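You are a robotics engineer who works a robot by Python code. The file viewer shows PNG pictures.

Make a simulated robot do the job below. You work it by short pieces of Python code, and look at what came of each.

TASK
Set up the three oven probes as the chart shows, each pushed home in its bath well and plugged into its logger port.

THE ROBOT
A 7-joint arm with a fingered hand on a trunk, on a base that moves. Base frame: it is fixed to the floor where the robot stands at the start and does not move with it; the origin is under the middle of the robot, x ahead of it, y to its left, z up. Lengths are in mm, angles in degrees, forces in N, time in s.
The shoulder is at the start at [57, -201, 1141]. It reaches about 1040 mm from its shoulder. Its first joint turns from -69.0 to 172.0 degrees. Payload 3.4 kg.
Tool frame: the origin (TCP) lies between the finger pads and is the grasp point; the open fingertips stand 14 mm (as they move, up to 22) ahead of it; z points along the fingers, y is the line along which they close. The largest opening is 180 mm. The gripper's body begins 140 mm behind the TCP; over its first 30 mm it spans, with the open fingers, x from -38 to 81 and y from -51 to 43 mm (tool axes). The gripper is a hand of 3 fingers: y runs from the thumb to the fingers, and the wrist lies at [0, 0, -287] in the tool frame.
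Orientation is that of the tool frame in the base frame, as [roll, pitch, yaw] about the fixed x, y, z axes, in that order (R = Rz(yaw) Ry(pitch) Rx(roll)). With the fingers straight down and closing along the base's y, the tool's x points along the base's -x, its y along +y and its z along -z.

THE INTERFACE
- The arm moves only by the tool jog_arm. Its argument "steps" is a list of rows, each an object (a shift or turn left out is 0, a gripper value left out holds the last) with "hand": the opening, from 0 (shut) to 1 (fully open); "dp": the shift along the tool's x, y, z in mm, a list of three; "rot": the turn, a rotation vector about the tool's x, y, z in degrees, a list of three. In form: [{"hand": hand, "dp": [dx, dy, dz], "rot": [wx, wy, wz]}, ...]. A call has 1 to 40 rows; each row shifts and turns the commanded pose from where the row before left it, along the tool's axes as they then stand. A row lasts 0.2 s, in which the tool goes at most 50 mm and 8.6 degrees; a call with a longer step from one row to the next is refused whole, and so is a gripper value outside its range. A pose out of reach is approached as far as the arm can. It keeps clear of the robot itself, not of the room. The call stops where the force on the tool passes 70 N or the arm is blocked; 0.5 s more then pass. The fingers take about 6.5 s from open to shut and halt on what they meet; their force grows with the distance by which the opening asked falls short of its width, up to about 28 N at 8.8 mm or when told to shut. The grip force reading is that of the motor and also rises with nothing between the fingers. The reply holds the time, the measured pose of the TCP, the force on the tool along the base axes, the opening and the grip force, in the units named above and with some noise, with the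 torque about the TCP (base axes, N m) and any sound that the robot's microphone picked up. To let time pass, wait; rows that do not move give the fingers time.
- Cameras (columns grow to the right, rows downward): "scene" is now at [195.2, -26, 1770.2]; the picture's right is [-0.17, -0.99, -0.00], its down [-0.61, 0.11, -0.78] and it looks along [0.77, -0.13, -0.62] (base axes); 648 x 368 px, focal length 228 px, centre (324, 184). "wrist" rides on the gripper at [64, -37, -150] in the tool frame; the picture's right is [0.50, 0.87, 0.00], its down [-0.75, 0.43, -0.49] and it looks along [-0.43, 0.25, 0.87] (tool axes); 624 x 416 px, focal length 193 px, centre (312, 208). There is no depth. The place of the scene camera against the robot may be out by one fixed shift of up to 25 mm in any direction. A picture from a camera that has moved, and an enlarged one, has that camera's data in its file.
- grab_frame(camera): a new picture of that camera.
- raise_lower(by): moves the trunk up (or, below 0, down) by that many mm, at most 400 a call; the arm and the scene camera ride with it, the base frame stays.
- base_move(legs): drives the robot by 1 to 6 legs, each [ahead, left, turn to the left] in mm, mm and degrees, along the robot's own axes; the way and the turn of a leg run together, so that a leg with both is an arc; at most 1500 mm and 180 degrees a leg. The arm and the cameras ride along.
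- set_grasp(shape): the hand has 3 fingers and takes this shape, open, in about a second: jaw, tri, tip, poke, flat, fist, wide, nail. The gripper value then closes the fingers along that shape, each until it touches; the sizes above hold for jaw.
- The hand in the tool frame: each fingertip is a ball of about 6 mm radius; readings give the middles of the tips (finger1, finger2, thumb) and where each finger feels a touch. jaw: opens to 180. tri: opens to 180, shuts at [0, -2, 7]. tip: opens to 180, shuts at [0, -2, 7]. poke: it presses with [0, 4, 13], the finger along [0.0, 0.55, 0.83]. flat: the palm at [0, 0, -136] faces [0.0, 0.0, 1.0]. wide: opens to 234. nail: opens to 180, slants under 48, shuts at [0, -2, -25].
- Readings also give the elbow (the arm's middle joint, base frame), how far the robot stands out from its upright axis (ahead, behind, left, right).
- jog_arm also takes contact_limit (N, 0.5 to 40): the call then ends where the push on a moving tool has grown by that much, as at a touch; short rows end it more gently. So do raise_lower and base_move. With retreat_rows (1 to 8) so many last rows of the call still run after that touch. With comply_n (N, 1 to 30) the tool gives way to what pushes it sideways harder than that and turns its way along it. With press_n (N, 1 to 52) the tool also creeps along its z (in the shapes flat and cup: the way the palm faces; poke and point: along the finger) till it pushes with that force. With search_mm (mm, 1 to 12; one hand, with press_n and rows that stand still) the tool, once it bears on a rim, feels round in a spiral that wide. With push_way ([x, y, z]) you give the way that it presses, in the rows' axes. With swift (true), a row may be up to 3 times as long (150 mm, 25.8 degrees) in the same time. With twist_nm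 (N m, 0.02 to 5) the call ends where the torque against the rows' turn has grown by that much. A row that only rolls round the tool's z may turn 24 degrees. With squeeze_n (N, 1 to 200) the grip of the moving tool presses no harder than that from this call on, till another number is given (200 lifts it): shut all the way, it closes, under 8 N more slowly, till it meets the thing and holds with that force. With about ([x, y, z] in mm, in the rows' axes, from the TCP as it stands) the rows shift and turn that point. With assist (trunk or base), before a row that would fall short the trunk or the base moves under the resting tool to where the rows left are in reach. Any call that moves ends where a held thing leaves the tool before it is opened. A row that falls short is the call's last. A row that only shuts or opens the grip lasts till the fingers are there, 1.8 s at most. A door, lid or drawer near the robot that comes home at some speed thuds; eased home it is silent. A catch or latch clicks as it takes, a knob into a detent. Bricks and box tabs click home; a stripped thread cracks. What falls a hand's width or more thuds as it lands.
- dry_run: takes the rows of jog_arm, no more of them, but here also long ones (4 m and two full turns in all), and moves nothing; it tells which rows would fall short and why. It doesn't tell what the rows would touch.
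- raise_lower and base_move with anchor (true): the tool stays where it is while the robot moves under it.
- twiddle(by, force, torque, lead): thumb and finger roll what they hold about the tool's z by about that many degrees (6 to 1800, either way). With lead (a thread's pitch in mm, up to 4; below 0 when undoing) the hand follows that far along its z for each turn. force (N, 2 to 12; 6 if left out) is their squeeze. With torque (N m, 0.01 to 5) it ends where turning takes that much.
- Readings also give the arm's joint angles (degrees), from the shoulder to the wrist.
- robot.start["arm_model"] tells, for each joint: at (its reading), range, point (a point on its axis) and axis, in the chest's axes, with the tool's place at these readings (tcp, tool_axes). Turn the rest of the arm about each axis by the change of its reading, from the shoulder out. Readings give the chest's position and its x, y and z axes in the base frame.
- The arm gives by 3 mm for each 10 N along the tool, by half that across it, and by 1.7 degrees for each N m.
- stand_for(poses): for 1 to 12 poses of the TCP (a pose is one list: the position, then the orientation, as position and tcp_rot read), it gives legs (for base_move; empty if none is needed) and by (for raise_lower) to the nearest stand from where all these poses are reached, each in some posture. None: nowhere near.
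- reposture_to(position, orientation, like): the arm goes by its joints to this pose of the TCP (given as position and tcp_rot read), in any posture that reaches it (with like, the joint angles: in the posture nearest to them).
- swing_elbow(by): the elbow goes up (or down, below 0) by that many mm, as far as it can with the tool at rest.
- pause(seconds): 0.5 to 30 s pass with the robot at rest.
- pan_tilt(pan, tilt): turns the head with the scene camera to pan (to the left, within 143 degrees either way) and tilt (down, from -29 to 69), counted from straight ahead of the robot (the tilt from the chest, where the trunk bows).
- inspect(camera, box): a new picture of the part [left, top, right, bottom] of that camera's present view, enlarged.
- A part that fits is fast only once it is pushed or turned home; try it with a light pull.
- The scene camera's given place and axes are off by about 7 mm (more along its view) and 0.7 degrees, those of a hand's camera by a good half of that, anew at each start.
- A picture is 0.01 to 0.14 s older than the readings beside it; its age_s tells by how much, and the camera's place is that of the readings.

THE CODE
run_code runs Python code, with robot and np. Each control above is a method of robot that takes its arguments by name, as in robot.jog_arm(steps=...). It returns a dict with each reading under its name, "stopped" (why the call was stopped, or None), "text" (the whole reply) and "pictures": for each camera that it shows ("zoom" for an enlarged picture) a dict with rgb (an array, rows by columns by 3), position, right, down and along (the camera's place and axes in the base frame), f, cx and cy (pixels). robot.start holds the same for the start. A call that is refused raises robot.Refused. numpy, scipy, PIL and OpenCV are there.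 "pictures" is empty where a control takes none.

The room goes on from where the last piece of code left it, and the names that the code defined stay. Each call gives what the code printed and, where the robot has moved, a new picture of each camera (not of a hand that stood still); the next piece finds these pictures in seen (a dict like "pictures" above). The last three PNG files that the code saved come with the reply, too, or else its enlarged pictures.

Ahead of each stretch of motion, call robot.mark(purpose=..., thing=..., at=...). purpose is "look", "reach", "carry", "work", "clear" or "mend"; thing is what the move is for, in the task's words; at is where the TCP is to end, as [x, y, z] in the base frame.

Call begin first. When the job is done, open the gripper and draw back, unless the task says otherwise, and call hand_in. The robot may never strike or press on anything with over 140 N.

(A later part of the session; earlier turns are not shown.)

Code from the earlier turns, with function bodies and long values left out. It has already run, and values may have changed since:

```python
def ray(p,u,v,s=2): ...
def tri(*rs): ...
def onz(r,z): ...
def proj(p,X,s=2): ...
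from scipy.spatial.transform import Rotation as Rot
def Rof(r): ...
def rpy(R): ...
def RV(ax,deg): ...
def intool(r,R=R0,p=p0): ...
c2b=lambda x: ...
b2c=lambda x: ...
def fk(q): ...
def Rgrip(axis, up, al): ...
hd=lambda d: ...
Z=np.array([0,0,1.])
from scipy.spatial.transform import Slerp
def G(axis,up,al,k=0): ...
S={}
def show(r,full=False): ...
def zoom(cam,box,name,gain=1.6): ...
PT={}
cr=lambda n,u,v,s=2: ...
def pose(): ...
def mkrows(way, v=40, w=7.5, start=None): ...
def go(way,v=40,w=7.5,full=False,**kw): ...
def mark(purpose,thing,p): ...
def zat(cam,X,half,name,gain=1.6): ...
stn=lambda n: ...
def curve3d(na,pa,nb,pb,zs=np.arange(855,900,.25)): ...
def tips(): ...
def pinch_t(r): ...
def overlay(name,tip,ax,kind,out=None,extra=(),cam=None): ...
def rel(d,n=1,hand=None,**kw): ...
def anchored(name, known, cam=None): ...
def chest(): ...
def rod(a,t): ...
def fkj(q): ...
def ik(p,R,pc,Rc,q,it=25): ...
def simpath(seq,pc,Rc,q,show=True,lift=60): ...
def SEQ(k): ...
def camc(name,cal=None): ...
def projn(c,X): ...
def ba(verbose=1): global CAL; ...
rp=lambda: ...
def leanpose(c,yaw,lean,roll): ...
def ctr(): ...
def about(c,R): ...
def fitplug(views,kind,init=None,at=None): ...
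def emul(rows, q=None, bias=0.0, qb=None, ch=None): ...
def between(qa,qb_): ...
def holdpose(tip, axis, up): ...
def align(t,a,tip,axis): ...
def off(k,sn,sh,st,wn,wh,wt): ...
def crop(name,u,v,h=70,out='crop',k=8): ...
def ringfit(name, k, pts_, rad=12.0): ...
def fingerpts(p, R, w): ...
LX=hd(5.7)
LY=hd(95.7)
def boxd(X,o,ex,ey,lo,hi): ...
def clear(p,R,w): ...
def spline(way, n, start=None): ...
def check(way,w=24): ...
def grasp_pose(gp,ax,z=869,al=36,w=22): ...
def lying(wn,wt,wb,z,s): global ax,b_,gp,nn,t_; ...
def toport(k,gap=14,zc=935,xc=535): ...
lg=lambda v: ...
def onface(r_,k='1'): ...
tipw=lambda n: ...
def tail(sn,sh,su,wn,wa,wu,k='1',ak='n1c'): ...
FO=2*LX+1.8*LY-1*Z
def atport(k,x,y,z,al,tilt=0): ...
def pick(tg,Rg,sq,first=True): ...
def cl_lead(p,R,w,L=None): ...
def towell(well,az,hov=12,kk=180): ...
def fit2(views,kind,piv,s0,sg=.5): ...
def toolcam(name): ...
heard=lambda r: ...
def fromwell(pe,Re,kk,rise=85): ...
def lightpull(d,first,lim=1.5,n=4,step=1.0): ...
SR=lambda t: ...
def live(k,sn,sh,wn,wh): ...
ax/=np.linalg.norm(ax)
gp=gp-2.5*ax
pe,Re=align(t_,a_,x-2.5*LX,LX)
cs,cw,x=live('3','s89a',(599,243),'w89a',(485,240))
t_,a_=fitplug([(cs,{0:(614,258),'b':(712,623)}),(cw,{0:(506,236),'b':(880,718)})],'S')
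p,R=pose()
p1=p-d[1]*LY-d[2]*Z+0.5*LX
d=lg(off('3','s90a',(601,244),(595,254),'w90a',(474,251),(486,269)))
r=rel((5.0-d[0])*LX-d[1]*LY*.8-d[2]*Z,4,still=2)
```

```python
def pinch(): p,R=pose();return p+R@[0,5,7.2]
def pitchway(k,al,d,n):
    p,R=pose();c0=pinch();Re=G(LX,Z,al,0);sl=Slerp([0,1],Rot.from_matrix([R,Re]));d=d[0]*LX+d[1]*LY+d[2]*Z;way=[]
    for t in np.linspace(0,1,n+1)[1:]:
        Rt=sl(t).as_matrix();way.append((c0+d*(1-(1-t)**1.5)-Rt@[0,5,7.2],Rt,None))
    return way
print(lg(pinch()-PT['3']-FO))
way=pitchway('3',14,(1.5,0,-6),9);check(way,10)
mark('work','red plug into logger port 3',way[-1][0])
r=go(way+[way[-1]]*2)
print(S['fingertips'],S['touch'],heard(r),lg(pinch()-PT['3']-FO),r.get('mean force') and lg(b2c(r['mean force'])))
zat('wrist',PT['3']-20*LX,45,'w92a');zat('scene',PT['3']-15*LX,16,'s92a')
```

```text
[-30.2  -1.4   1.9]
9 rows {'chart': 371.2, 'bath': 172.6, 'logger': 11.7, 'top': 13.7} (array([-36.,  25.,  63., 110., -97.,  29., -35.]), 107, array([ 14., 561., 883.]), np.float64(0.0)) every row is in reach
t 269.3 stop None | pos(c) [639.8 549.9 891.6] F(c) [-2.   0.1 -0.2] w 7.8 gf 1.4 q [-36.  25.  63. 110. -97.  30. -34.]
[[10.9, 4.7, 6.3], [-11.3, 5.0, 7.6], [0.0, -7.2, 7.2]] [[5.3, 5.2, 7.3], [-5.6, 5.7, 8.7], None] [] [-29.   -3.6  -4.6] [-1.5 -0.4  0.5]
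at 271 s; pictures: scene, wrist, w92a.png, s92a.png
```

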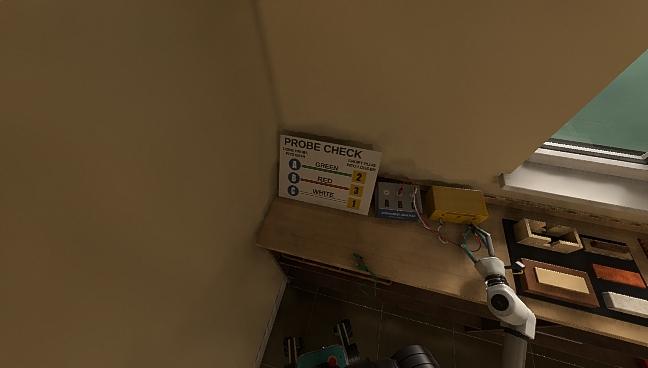

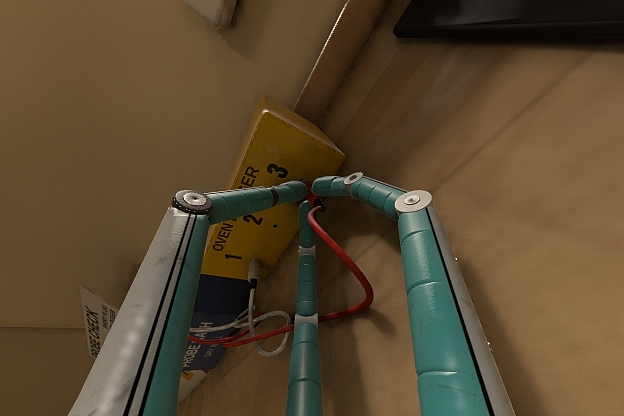

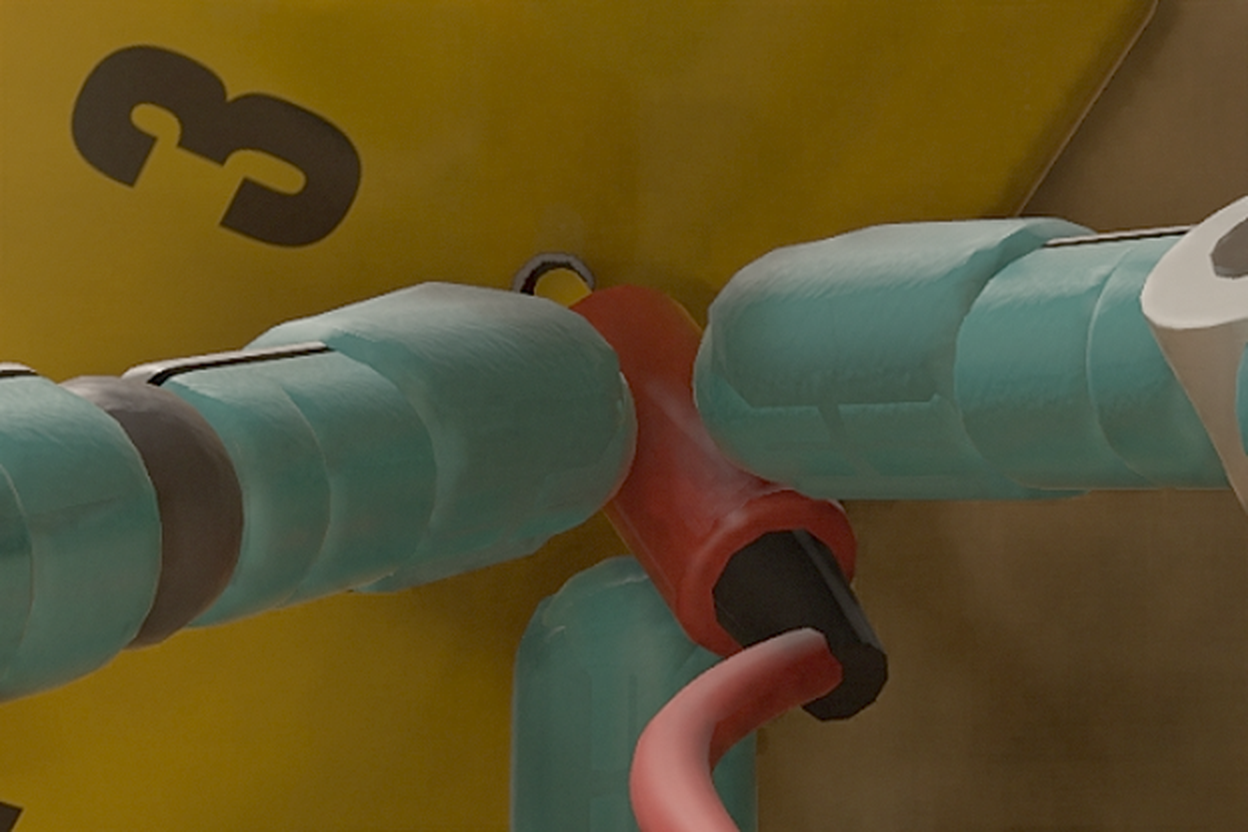

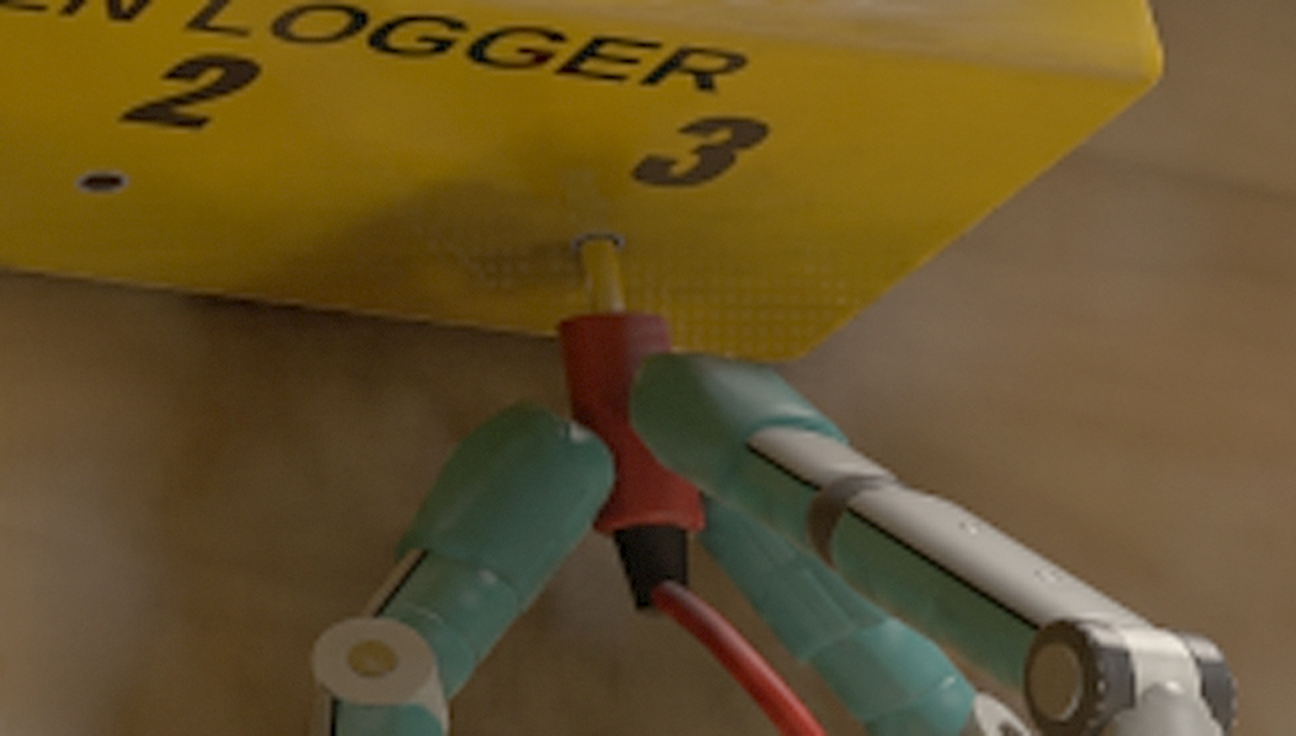

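```python
def inport(k,sn,sh,s40,sb,wn,wh,w40,wb):
    cs,cw,x=live(k,sn,sh,wn,wh)
    t_,a_=fitplug([(cs,{4:sh,40:s40,'b':sb}),(cw,{4:wh,40:w40,'b':wb})],'S')
    print('depth',lg(t_-x),'tilt',lg(a_)*57.3,'boot',lg(t_-50*a_-x),'pinch',lg(pinch()-x),'ctr',lg(ctr()-x));return t_,a_,x
inport('3','s92a',(598,243),(650,526),(662,598),'w92a',(555,293),(768,575),(842,680))
```

```text
port live [ 1.7  2.3 -0.5] [0.4, 0.4]
tip [677.8 558.1 890.8] axis [0.97, 0.151, 0.19] | tool: tip [-4.3 -8.6 37.7] alpha 25.1 side -3.0 s 33.9 at [-2.6  5.7  7. ] res 1.9
depth [4.2 0.2 0.7] tilt [56.2  3.1 10.9] boot [-44.8  -2.5  -8.8] pinch [-28.7  -4.2  -5.1] ctr [-27.7  -4.2  -0.2]
at 271 s; pictures: none, as the robot has not moved
```

```python
p,R=pose()
r=go([(p-1.5*Z+0.3*LX+0.5*LY,R,None,1),(p-6*Z+0.6*LX+1.8*LY,R,12.2,4),(p-6*Z+0.6*LX+1.8*LY,R,12.2,1)])
print(S['fingertips'],S['touch'],heard(r),lg(ctr()-PT['3']-FO))
zat('wrist',PT['3']-20*LX,45,'w93a');zat('scene',PT['3']-15*LX,16,'s93a')
```

```text
t 274.2 stop None | pos(c) [640.8 553.5 886.5] F(c) [-0.4 -0.3  0.2] w 11.5 gf 0.0 q [-35.  24.  62. 109. -97.  29. -35.]
[[11.1, 6.8, 6.6], [-11.5, 5.9, 7.6], [-0.5, -12.9, 7.9]] [None, None, [-0.8, -7.6, 10.3]] [] [-26.6  -0.1  -4.8]
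at 274 s; pictures: scene, wrist, w93a.png, s93a.png
```

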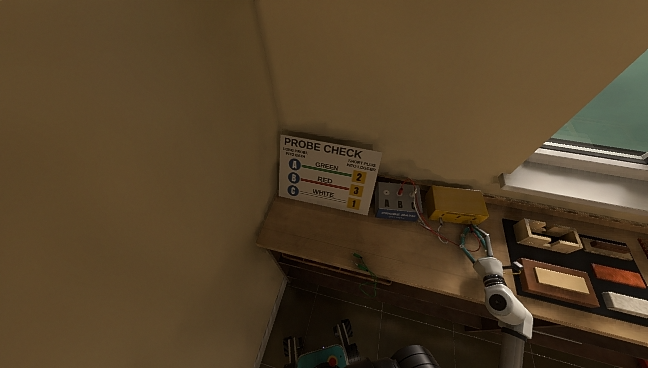

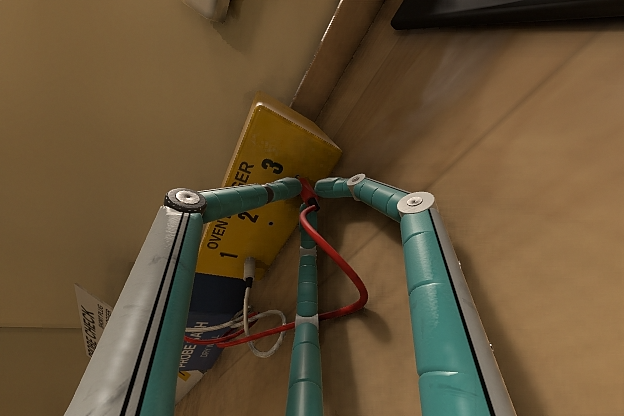

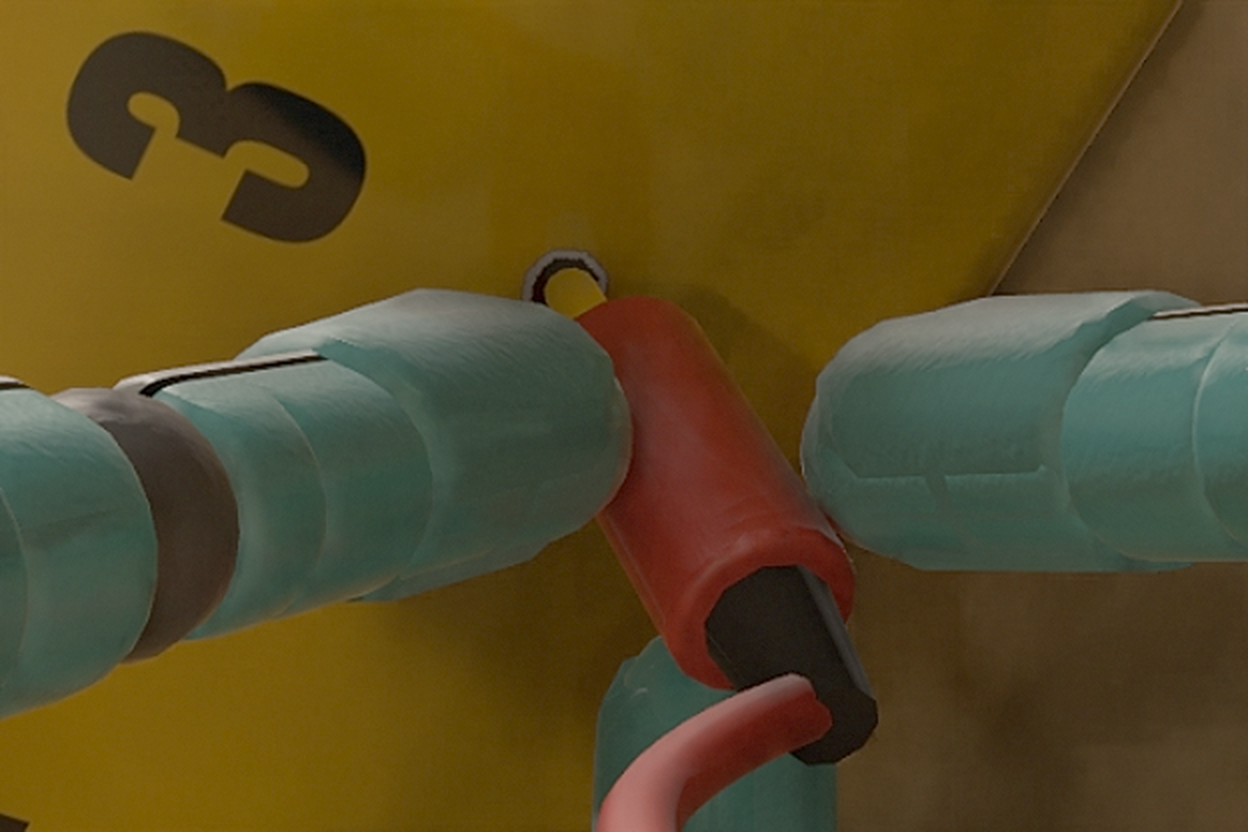

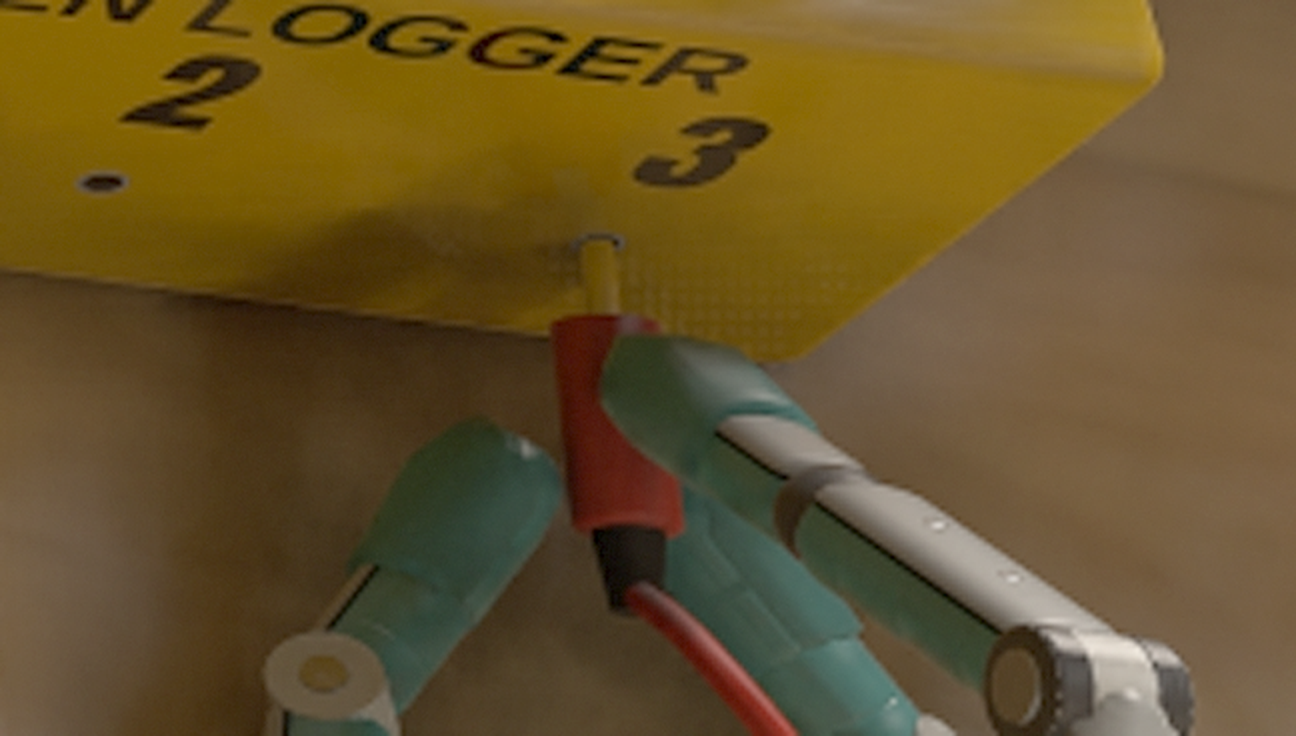

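```python
p,R=pose()
r=go([(p+1.5*Z,R,0,2),(p+1.5*Z,R,0,1)],squeeze_n=6);print(S['fingertips'],S['touch'])
pe,Re=atport('3',-26,0.2,1.5,14)
r=go([(pe,Re,None,2),(pe,Re,None,2)],squeeze_n=10)
print(S['fingertips'],S['touch'],heard(r),lg(ctr()-PT['3']-FO))
zat('wrist',PT['3']-20*LX,45,'w94a');zat('scene',PT['3']-15*LX,16,'s94a')
```

```text
t 275.8 stop None | pos(c) [641.1 553.5 887.6] F(c) [ 0.8 -0.3  1.1] w 9.1 gf 6.0 q [-35.  24.  62. 109. -97.  29. -35.]
[[9.4, 5.4, 7.3], [-7.9, 4.7, 7.1], [0.4, -11.2, 6.3]] [[4.6, 2.0, 5.7], [-5.2, 2.6, 7.3], [-0.2, -6.8, 9.9]]
t 276.9 stop None | pos(c) [640.3 554.5 892.5] F(c) [-1.1  0.6 -0.4] w 10.2 gf 9.9 q [-35.  25.  63. 110. -97.  29. -34.]
[[9.4, 5.4, 7.3], [-7.2, 3.1, 6.5], [0.3, -9.7, 6.3]] [[5.0, 3.3, 5.4], [-5.0, 3.3, 6.0], [0.5, -5.9, 7.1]] [] [-27.    0.9   1.2]
at 277 s; pictures: scene, wrist, w94a.png, s94a.png
```

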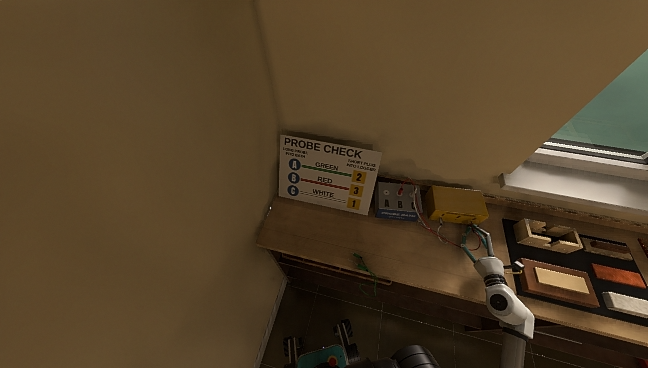

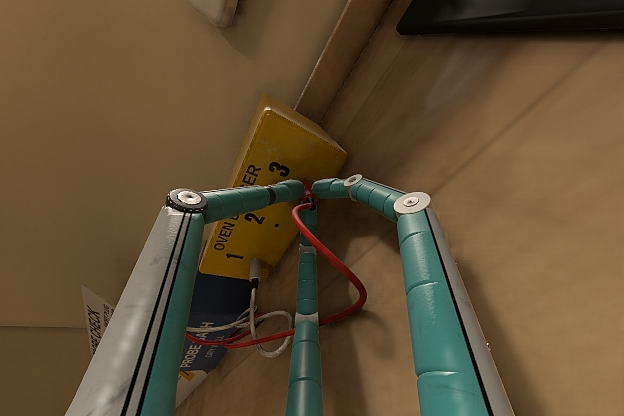

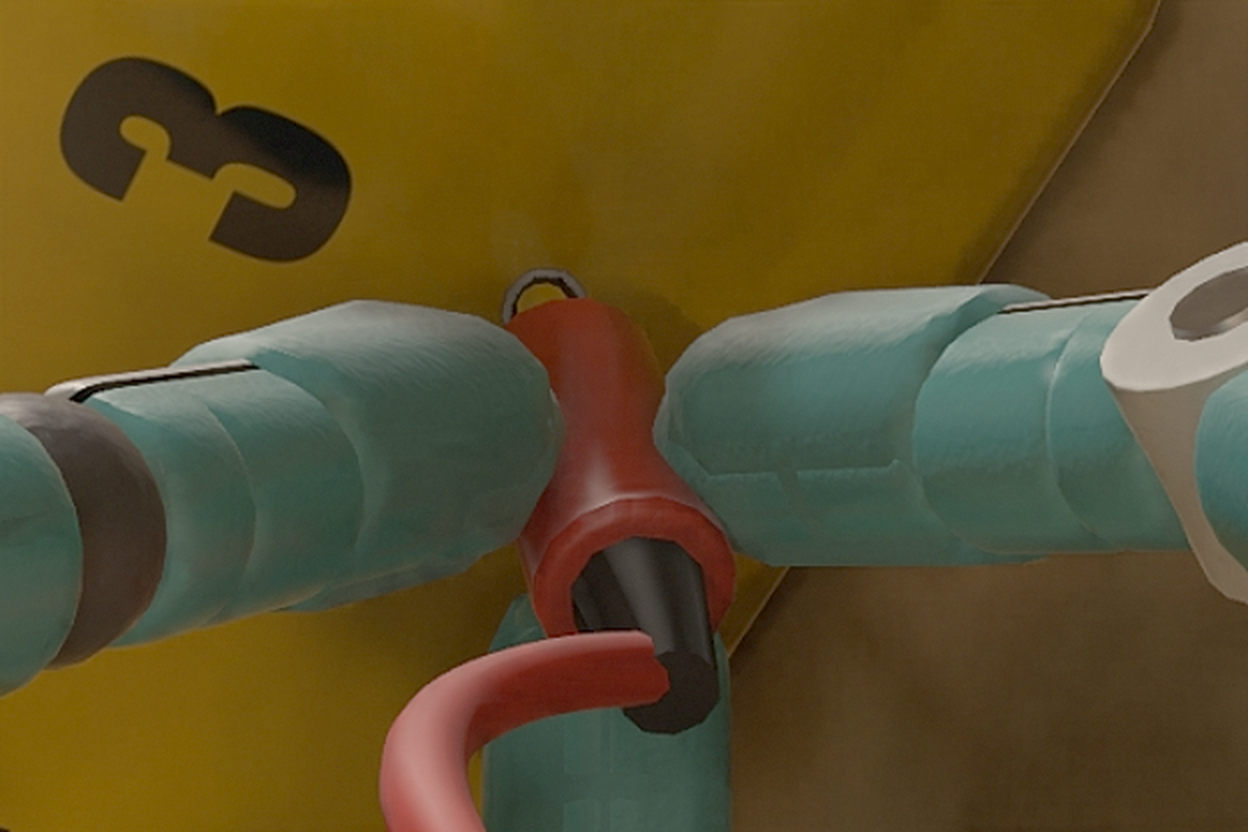

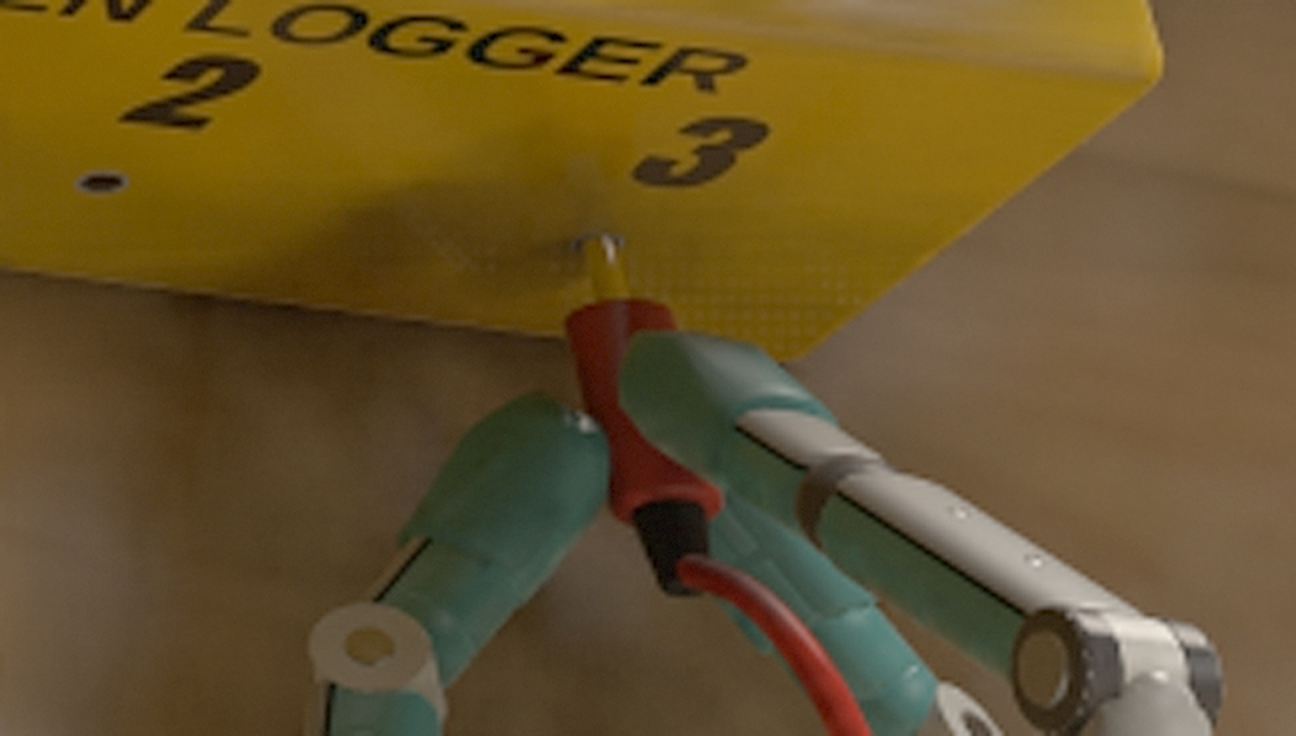

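```python
mark('work','red plug into logger port 3',pose()[0]+11*LX)
r=rel(16*LX-1.2*Z,7,still=1,contact_limit=15)
print(S['fingertips'],heard(r),lg(ctr()-PT['3']-FO),lg(b2c(r['contact_force'])))
zat('wrist',PT['3']-20*LX,45,'w95a');zat('scene',PT['3']-15*LX,16,'s95a')
```

```text
t 278.8 stop None | pos(c) [653.2 554.9 892.7] F(c) [-9.6 -0.2 -0.7] w 10.5 gf 10.1 q [-34.  26.  62. 108. -98.  29. -33.]
[[9.1, 6.3, 6.8], [-8.0, 4.3, 7.8], [0.4, -9.0, 5.9]] ['heard: snap'] [-14.1   0.    1.4] [-9.6  0.7 -0.7]
at 279 s; pictures: scene, wrist, w95a.png, s95a.png
```

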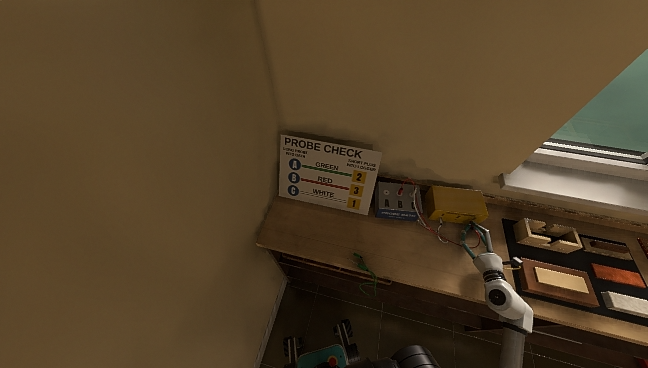

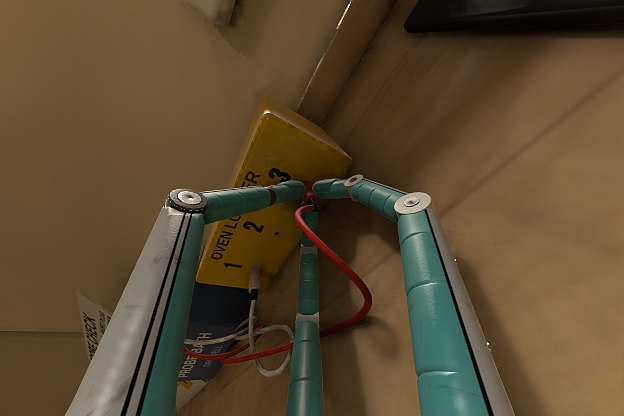

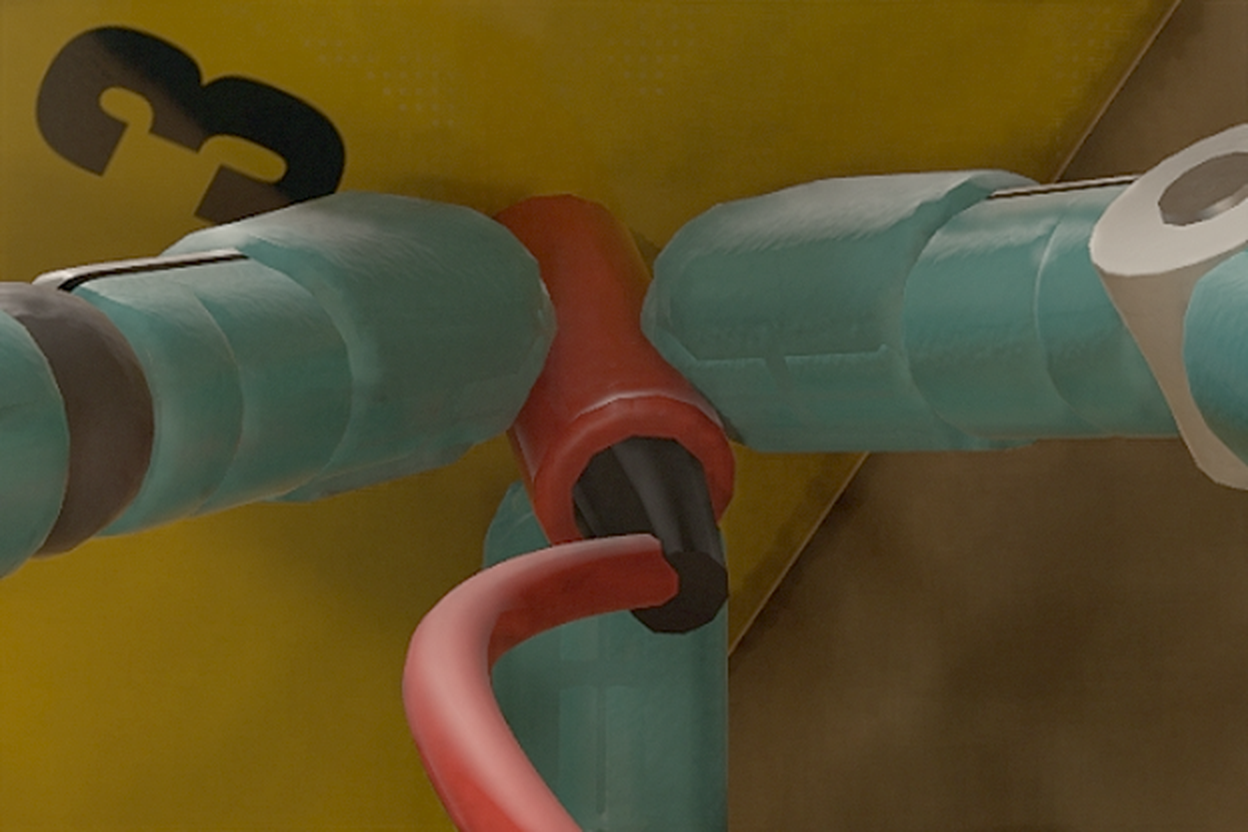

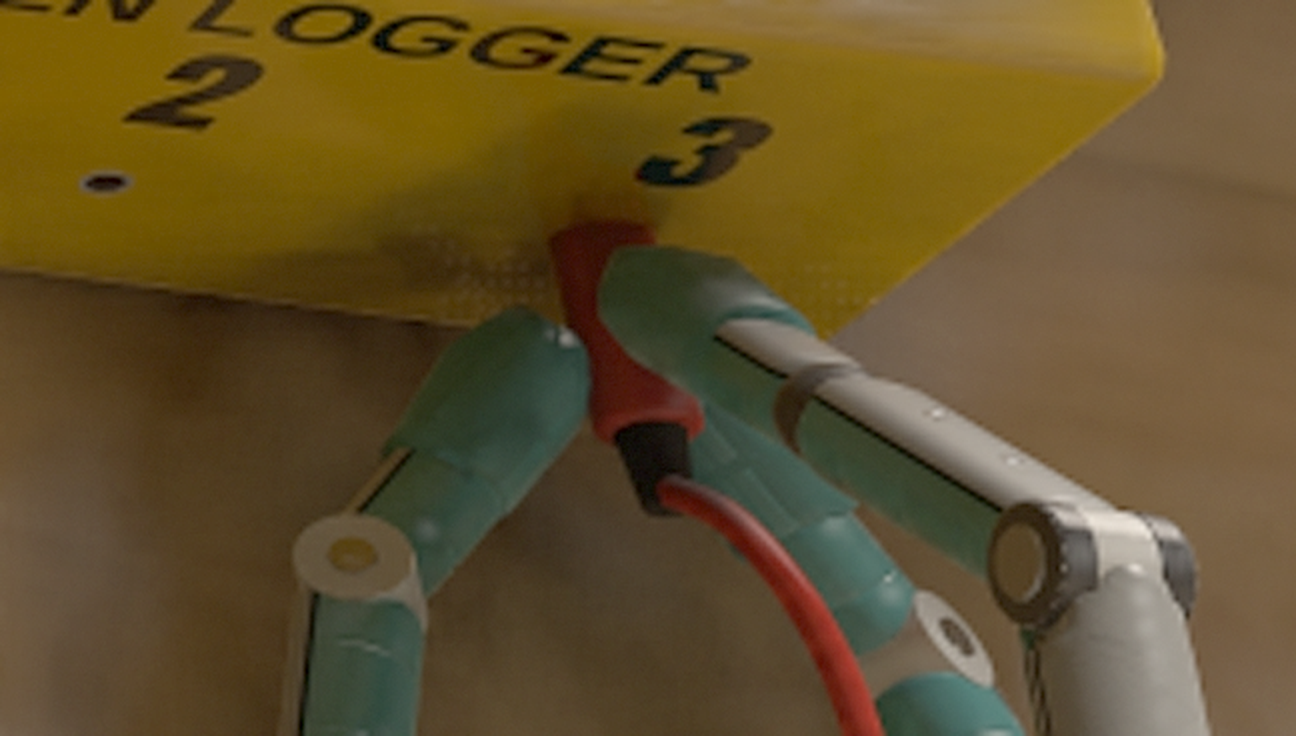

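```python
mark('work','red plug (light pull)',pose()[0]-2*LX)
print(lightpull(-LX,6.5,lim=1.5,n=2,step=0.9),lg(ctr()-PT['3']-FO))
zat('scene',PT['3']-15*LX,16,'s96a');zat('scene',[410,955,867],30,'s96b');zoom('scene',[330,180,530,293],'s96c')
```

```text
t 280.1 stop None | pos(c) [651.6 554.9 892.3] F(c) [ 1.8  1.9 -1.1] w 10.2 gf 9.5 q [-34.  26.  62. 109. -98.  29. -34.]
    [] [658.3 555.5 890.6] [ 0.9  1.2 -1.7] -1.0
t 281.0 stop None | pos(c) [651.2 555.2 892.3] F(c) [ 5.1  0.  -0.4] w 10.1 gf 10.0 q [-34.  26.  62. 109. -98.  29. -34.]
    [] [658.  555.9 890.7] [ 4.6  0.7 -1.3] -4.6
True [-16.1   0.5   1. ]
at 281 s; pictures: scene, wrist, s96a.png, s96b.png, s96c.png
```

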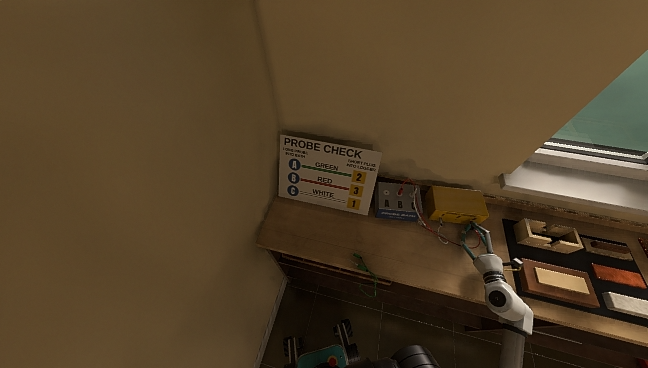

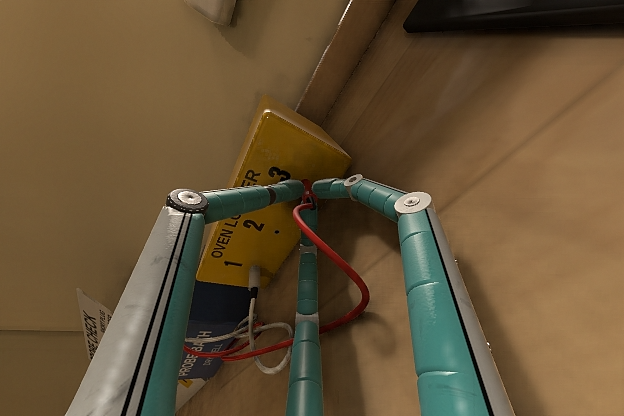

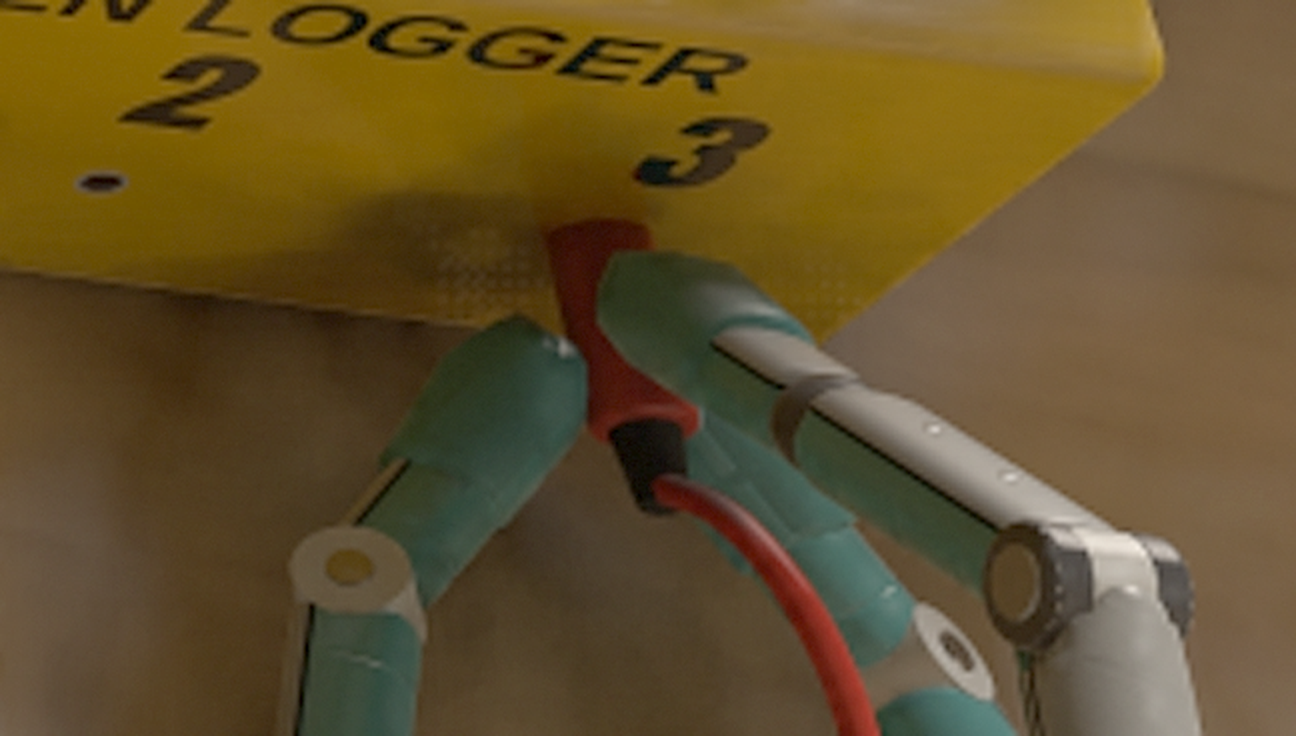

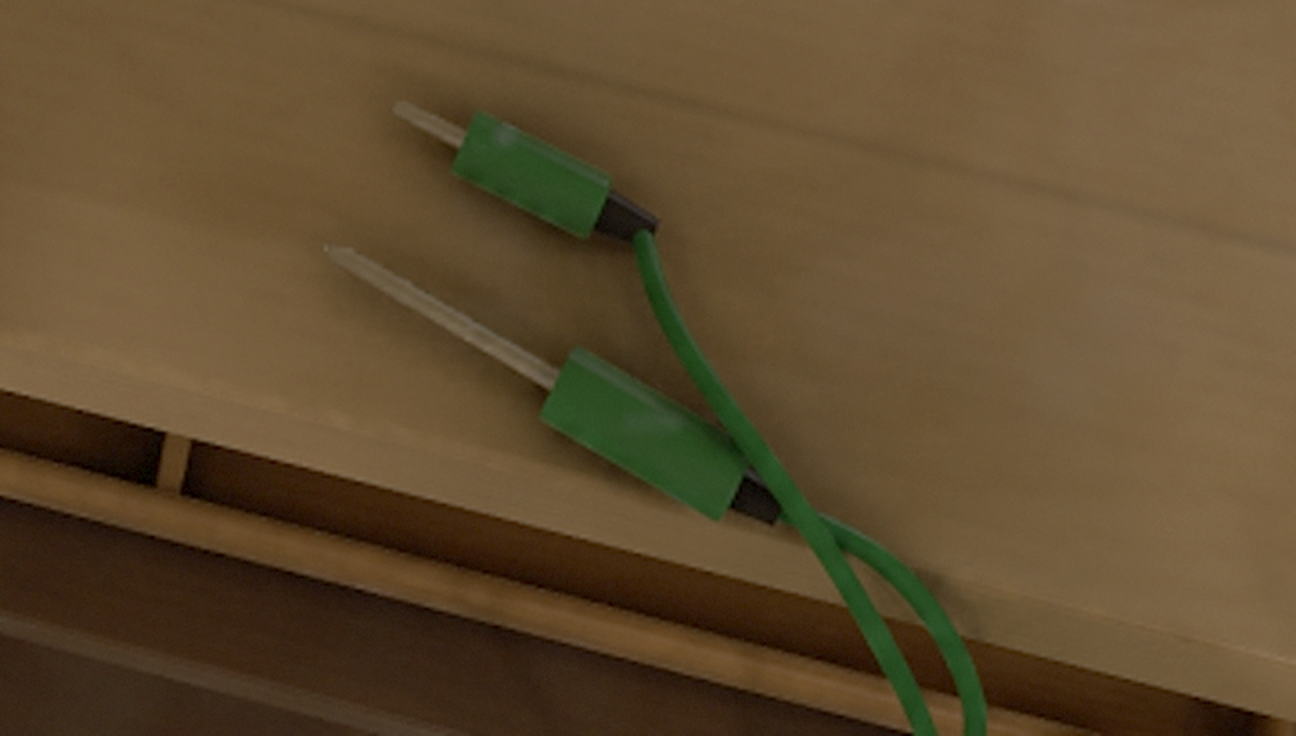

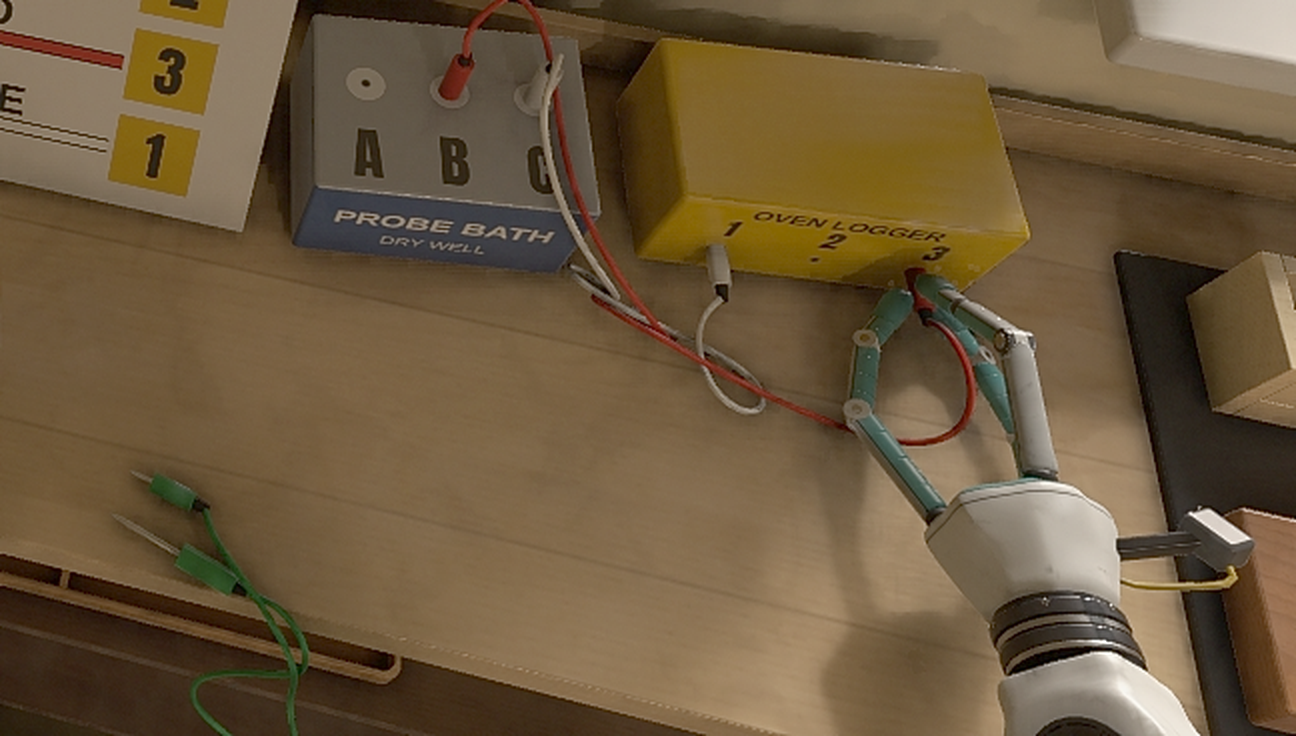

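```python
lying('s96b',(323,248),(783,510),867.5,54)
print([onz(cr('s96b',*u),z).round(0) for u,z in [((395,105),867),((652,232),867),((680,340),869),((730,415),870),((790,495),872),((720,514),860),((300,412),860)]])
p,R=pose()
tg,Rg=grasp_pose(gp-[3.5,3,0],ax,871.5,35,20)
w0=[(p+2.2*LX,R,26,3)]
rest=[([545,640,975],G(hd(28),Z,32,0),20),([425,865,935],G(hd(62),Z,35,0),20),(tg-3*ax+19*Z,Rg,20)]
w1=spline([(p-12*LX+45*Z,G(hd(7),Z,19,0),26)]+rest,None,(p+2.2*LX,R))
check(w0+w1)
mark('clear','red plug',w1[2][0])
r=go(w0+w1[:3],v=49,w=8.55,squeeze_n=200);print(heard(r))
if r['stopped'] is None and np.linalg.norm(r['contact_force'])<3:
    mark('reach','green probe',w1[-1][0])
    r=go(spline(rest,None),v=49,w=8.55)
    print(heard(r),b2c(S['elbow']))
    zat('wrist',gp,90,'w97a');zat('scene',[410,955,867],30,'s97a');zoom('scene',[370,180,510,260],'s97b')
```

```text
tip [ 416.6 1013.3  867.5] boot [391.8 929.2 867.5] len 87.6 heading 73.6
[[-325.   362.9  886.1]
 [-308.9  357.5  886.3]
 [-315.8  363.1  900.2]]
[array([ 445., 1006.,  867.]), array([433., 958., 867.]), array([415., 950., 869.]), array([405., 940., 870.]), array([393., 929., 872.]), array([391., 939., 860.]), array([ 390., 1012.,  860.])]
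25 rows {'chart': 179.6, 'bath': 120.0, 'logger': -0.3, 'top': 10.3} (array([-46.,  44.,  51., 142., -83.,  58., -39.]), 102, array([ 80., 487., 965.]), np.float64(0.0)) every row is in reach
t 284.4 stop None | pos(c) [624.2 558.4 950.6] F(c) [-0.8  0.1  0.3] w 19.2 gf 0.0 q [-43.  32.  74. 113. -95.  43. -24.]
[]
t 288.8 stop None | pos(c) [396.8 956.2 901.6] F(c) [-0.   1.   0.6] w 19.5 gf 0.1 q [-41.  43.  49. 141. -85.  61. -38.]
[] [ 88.6 496.9 949.4]
at 289 s; pictures: scene, wrist, w97a.png, s97a.png, s97b.png
```

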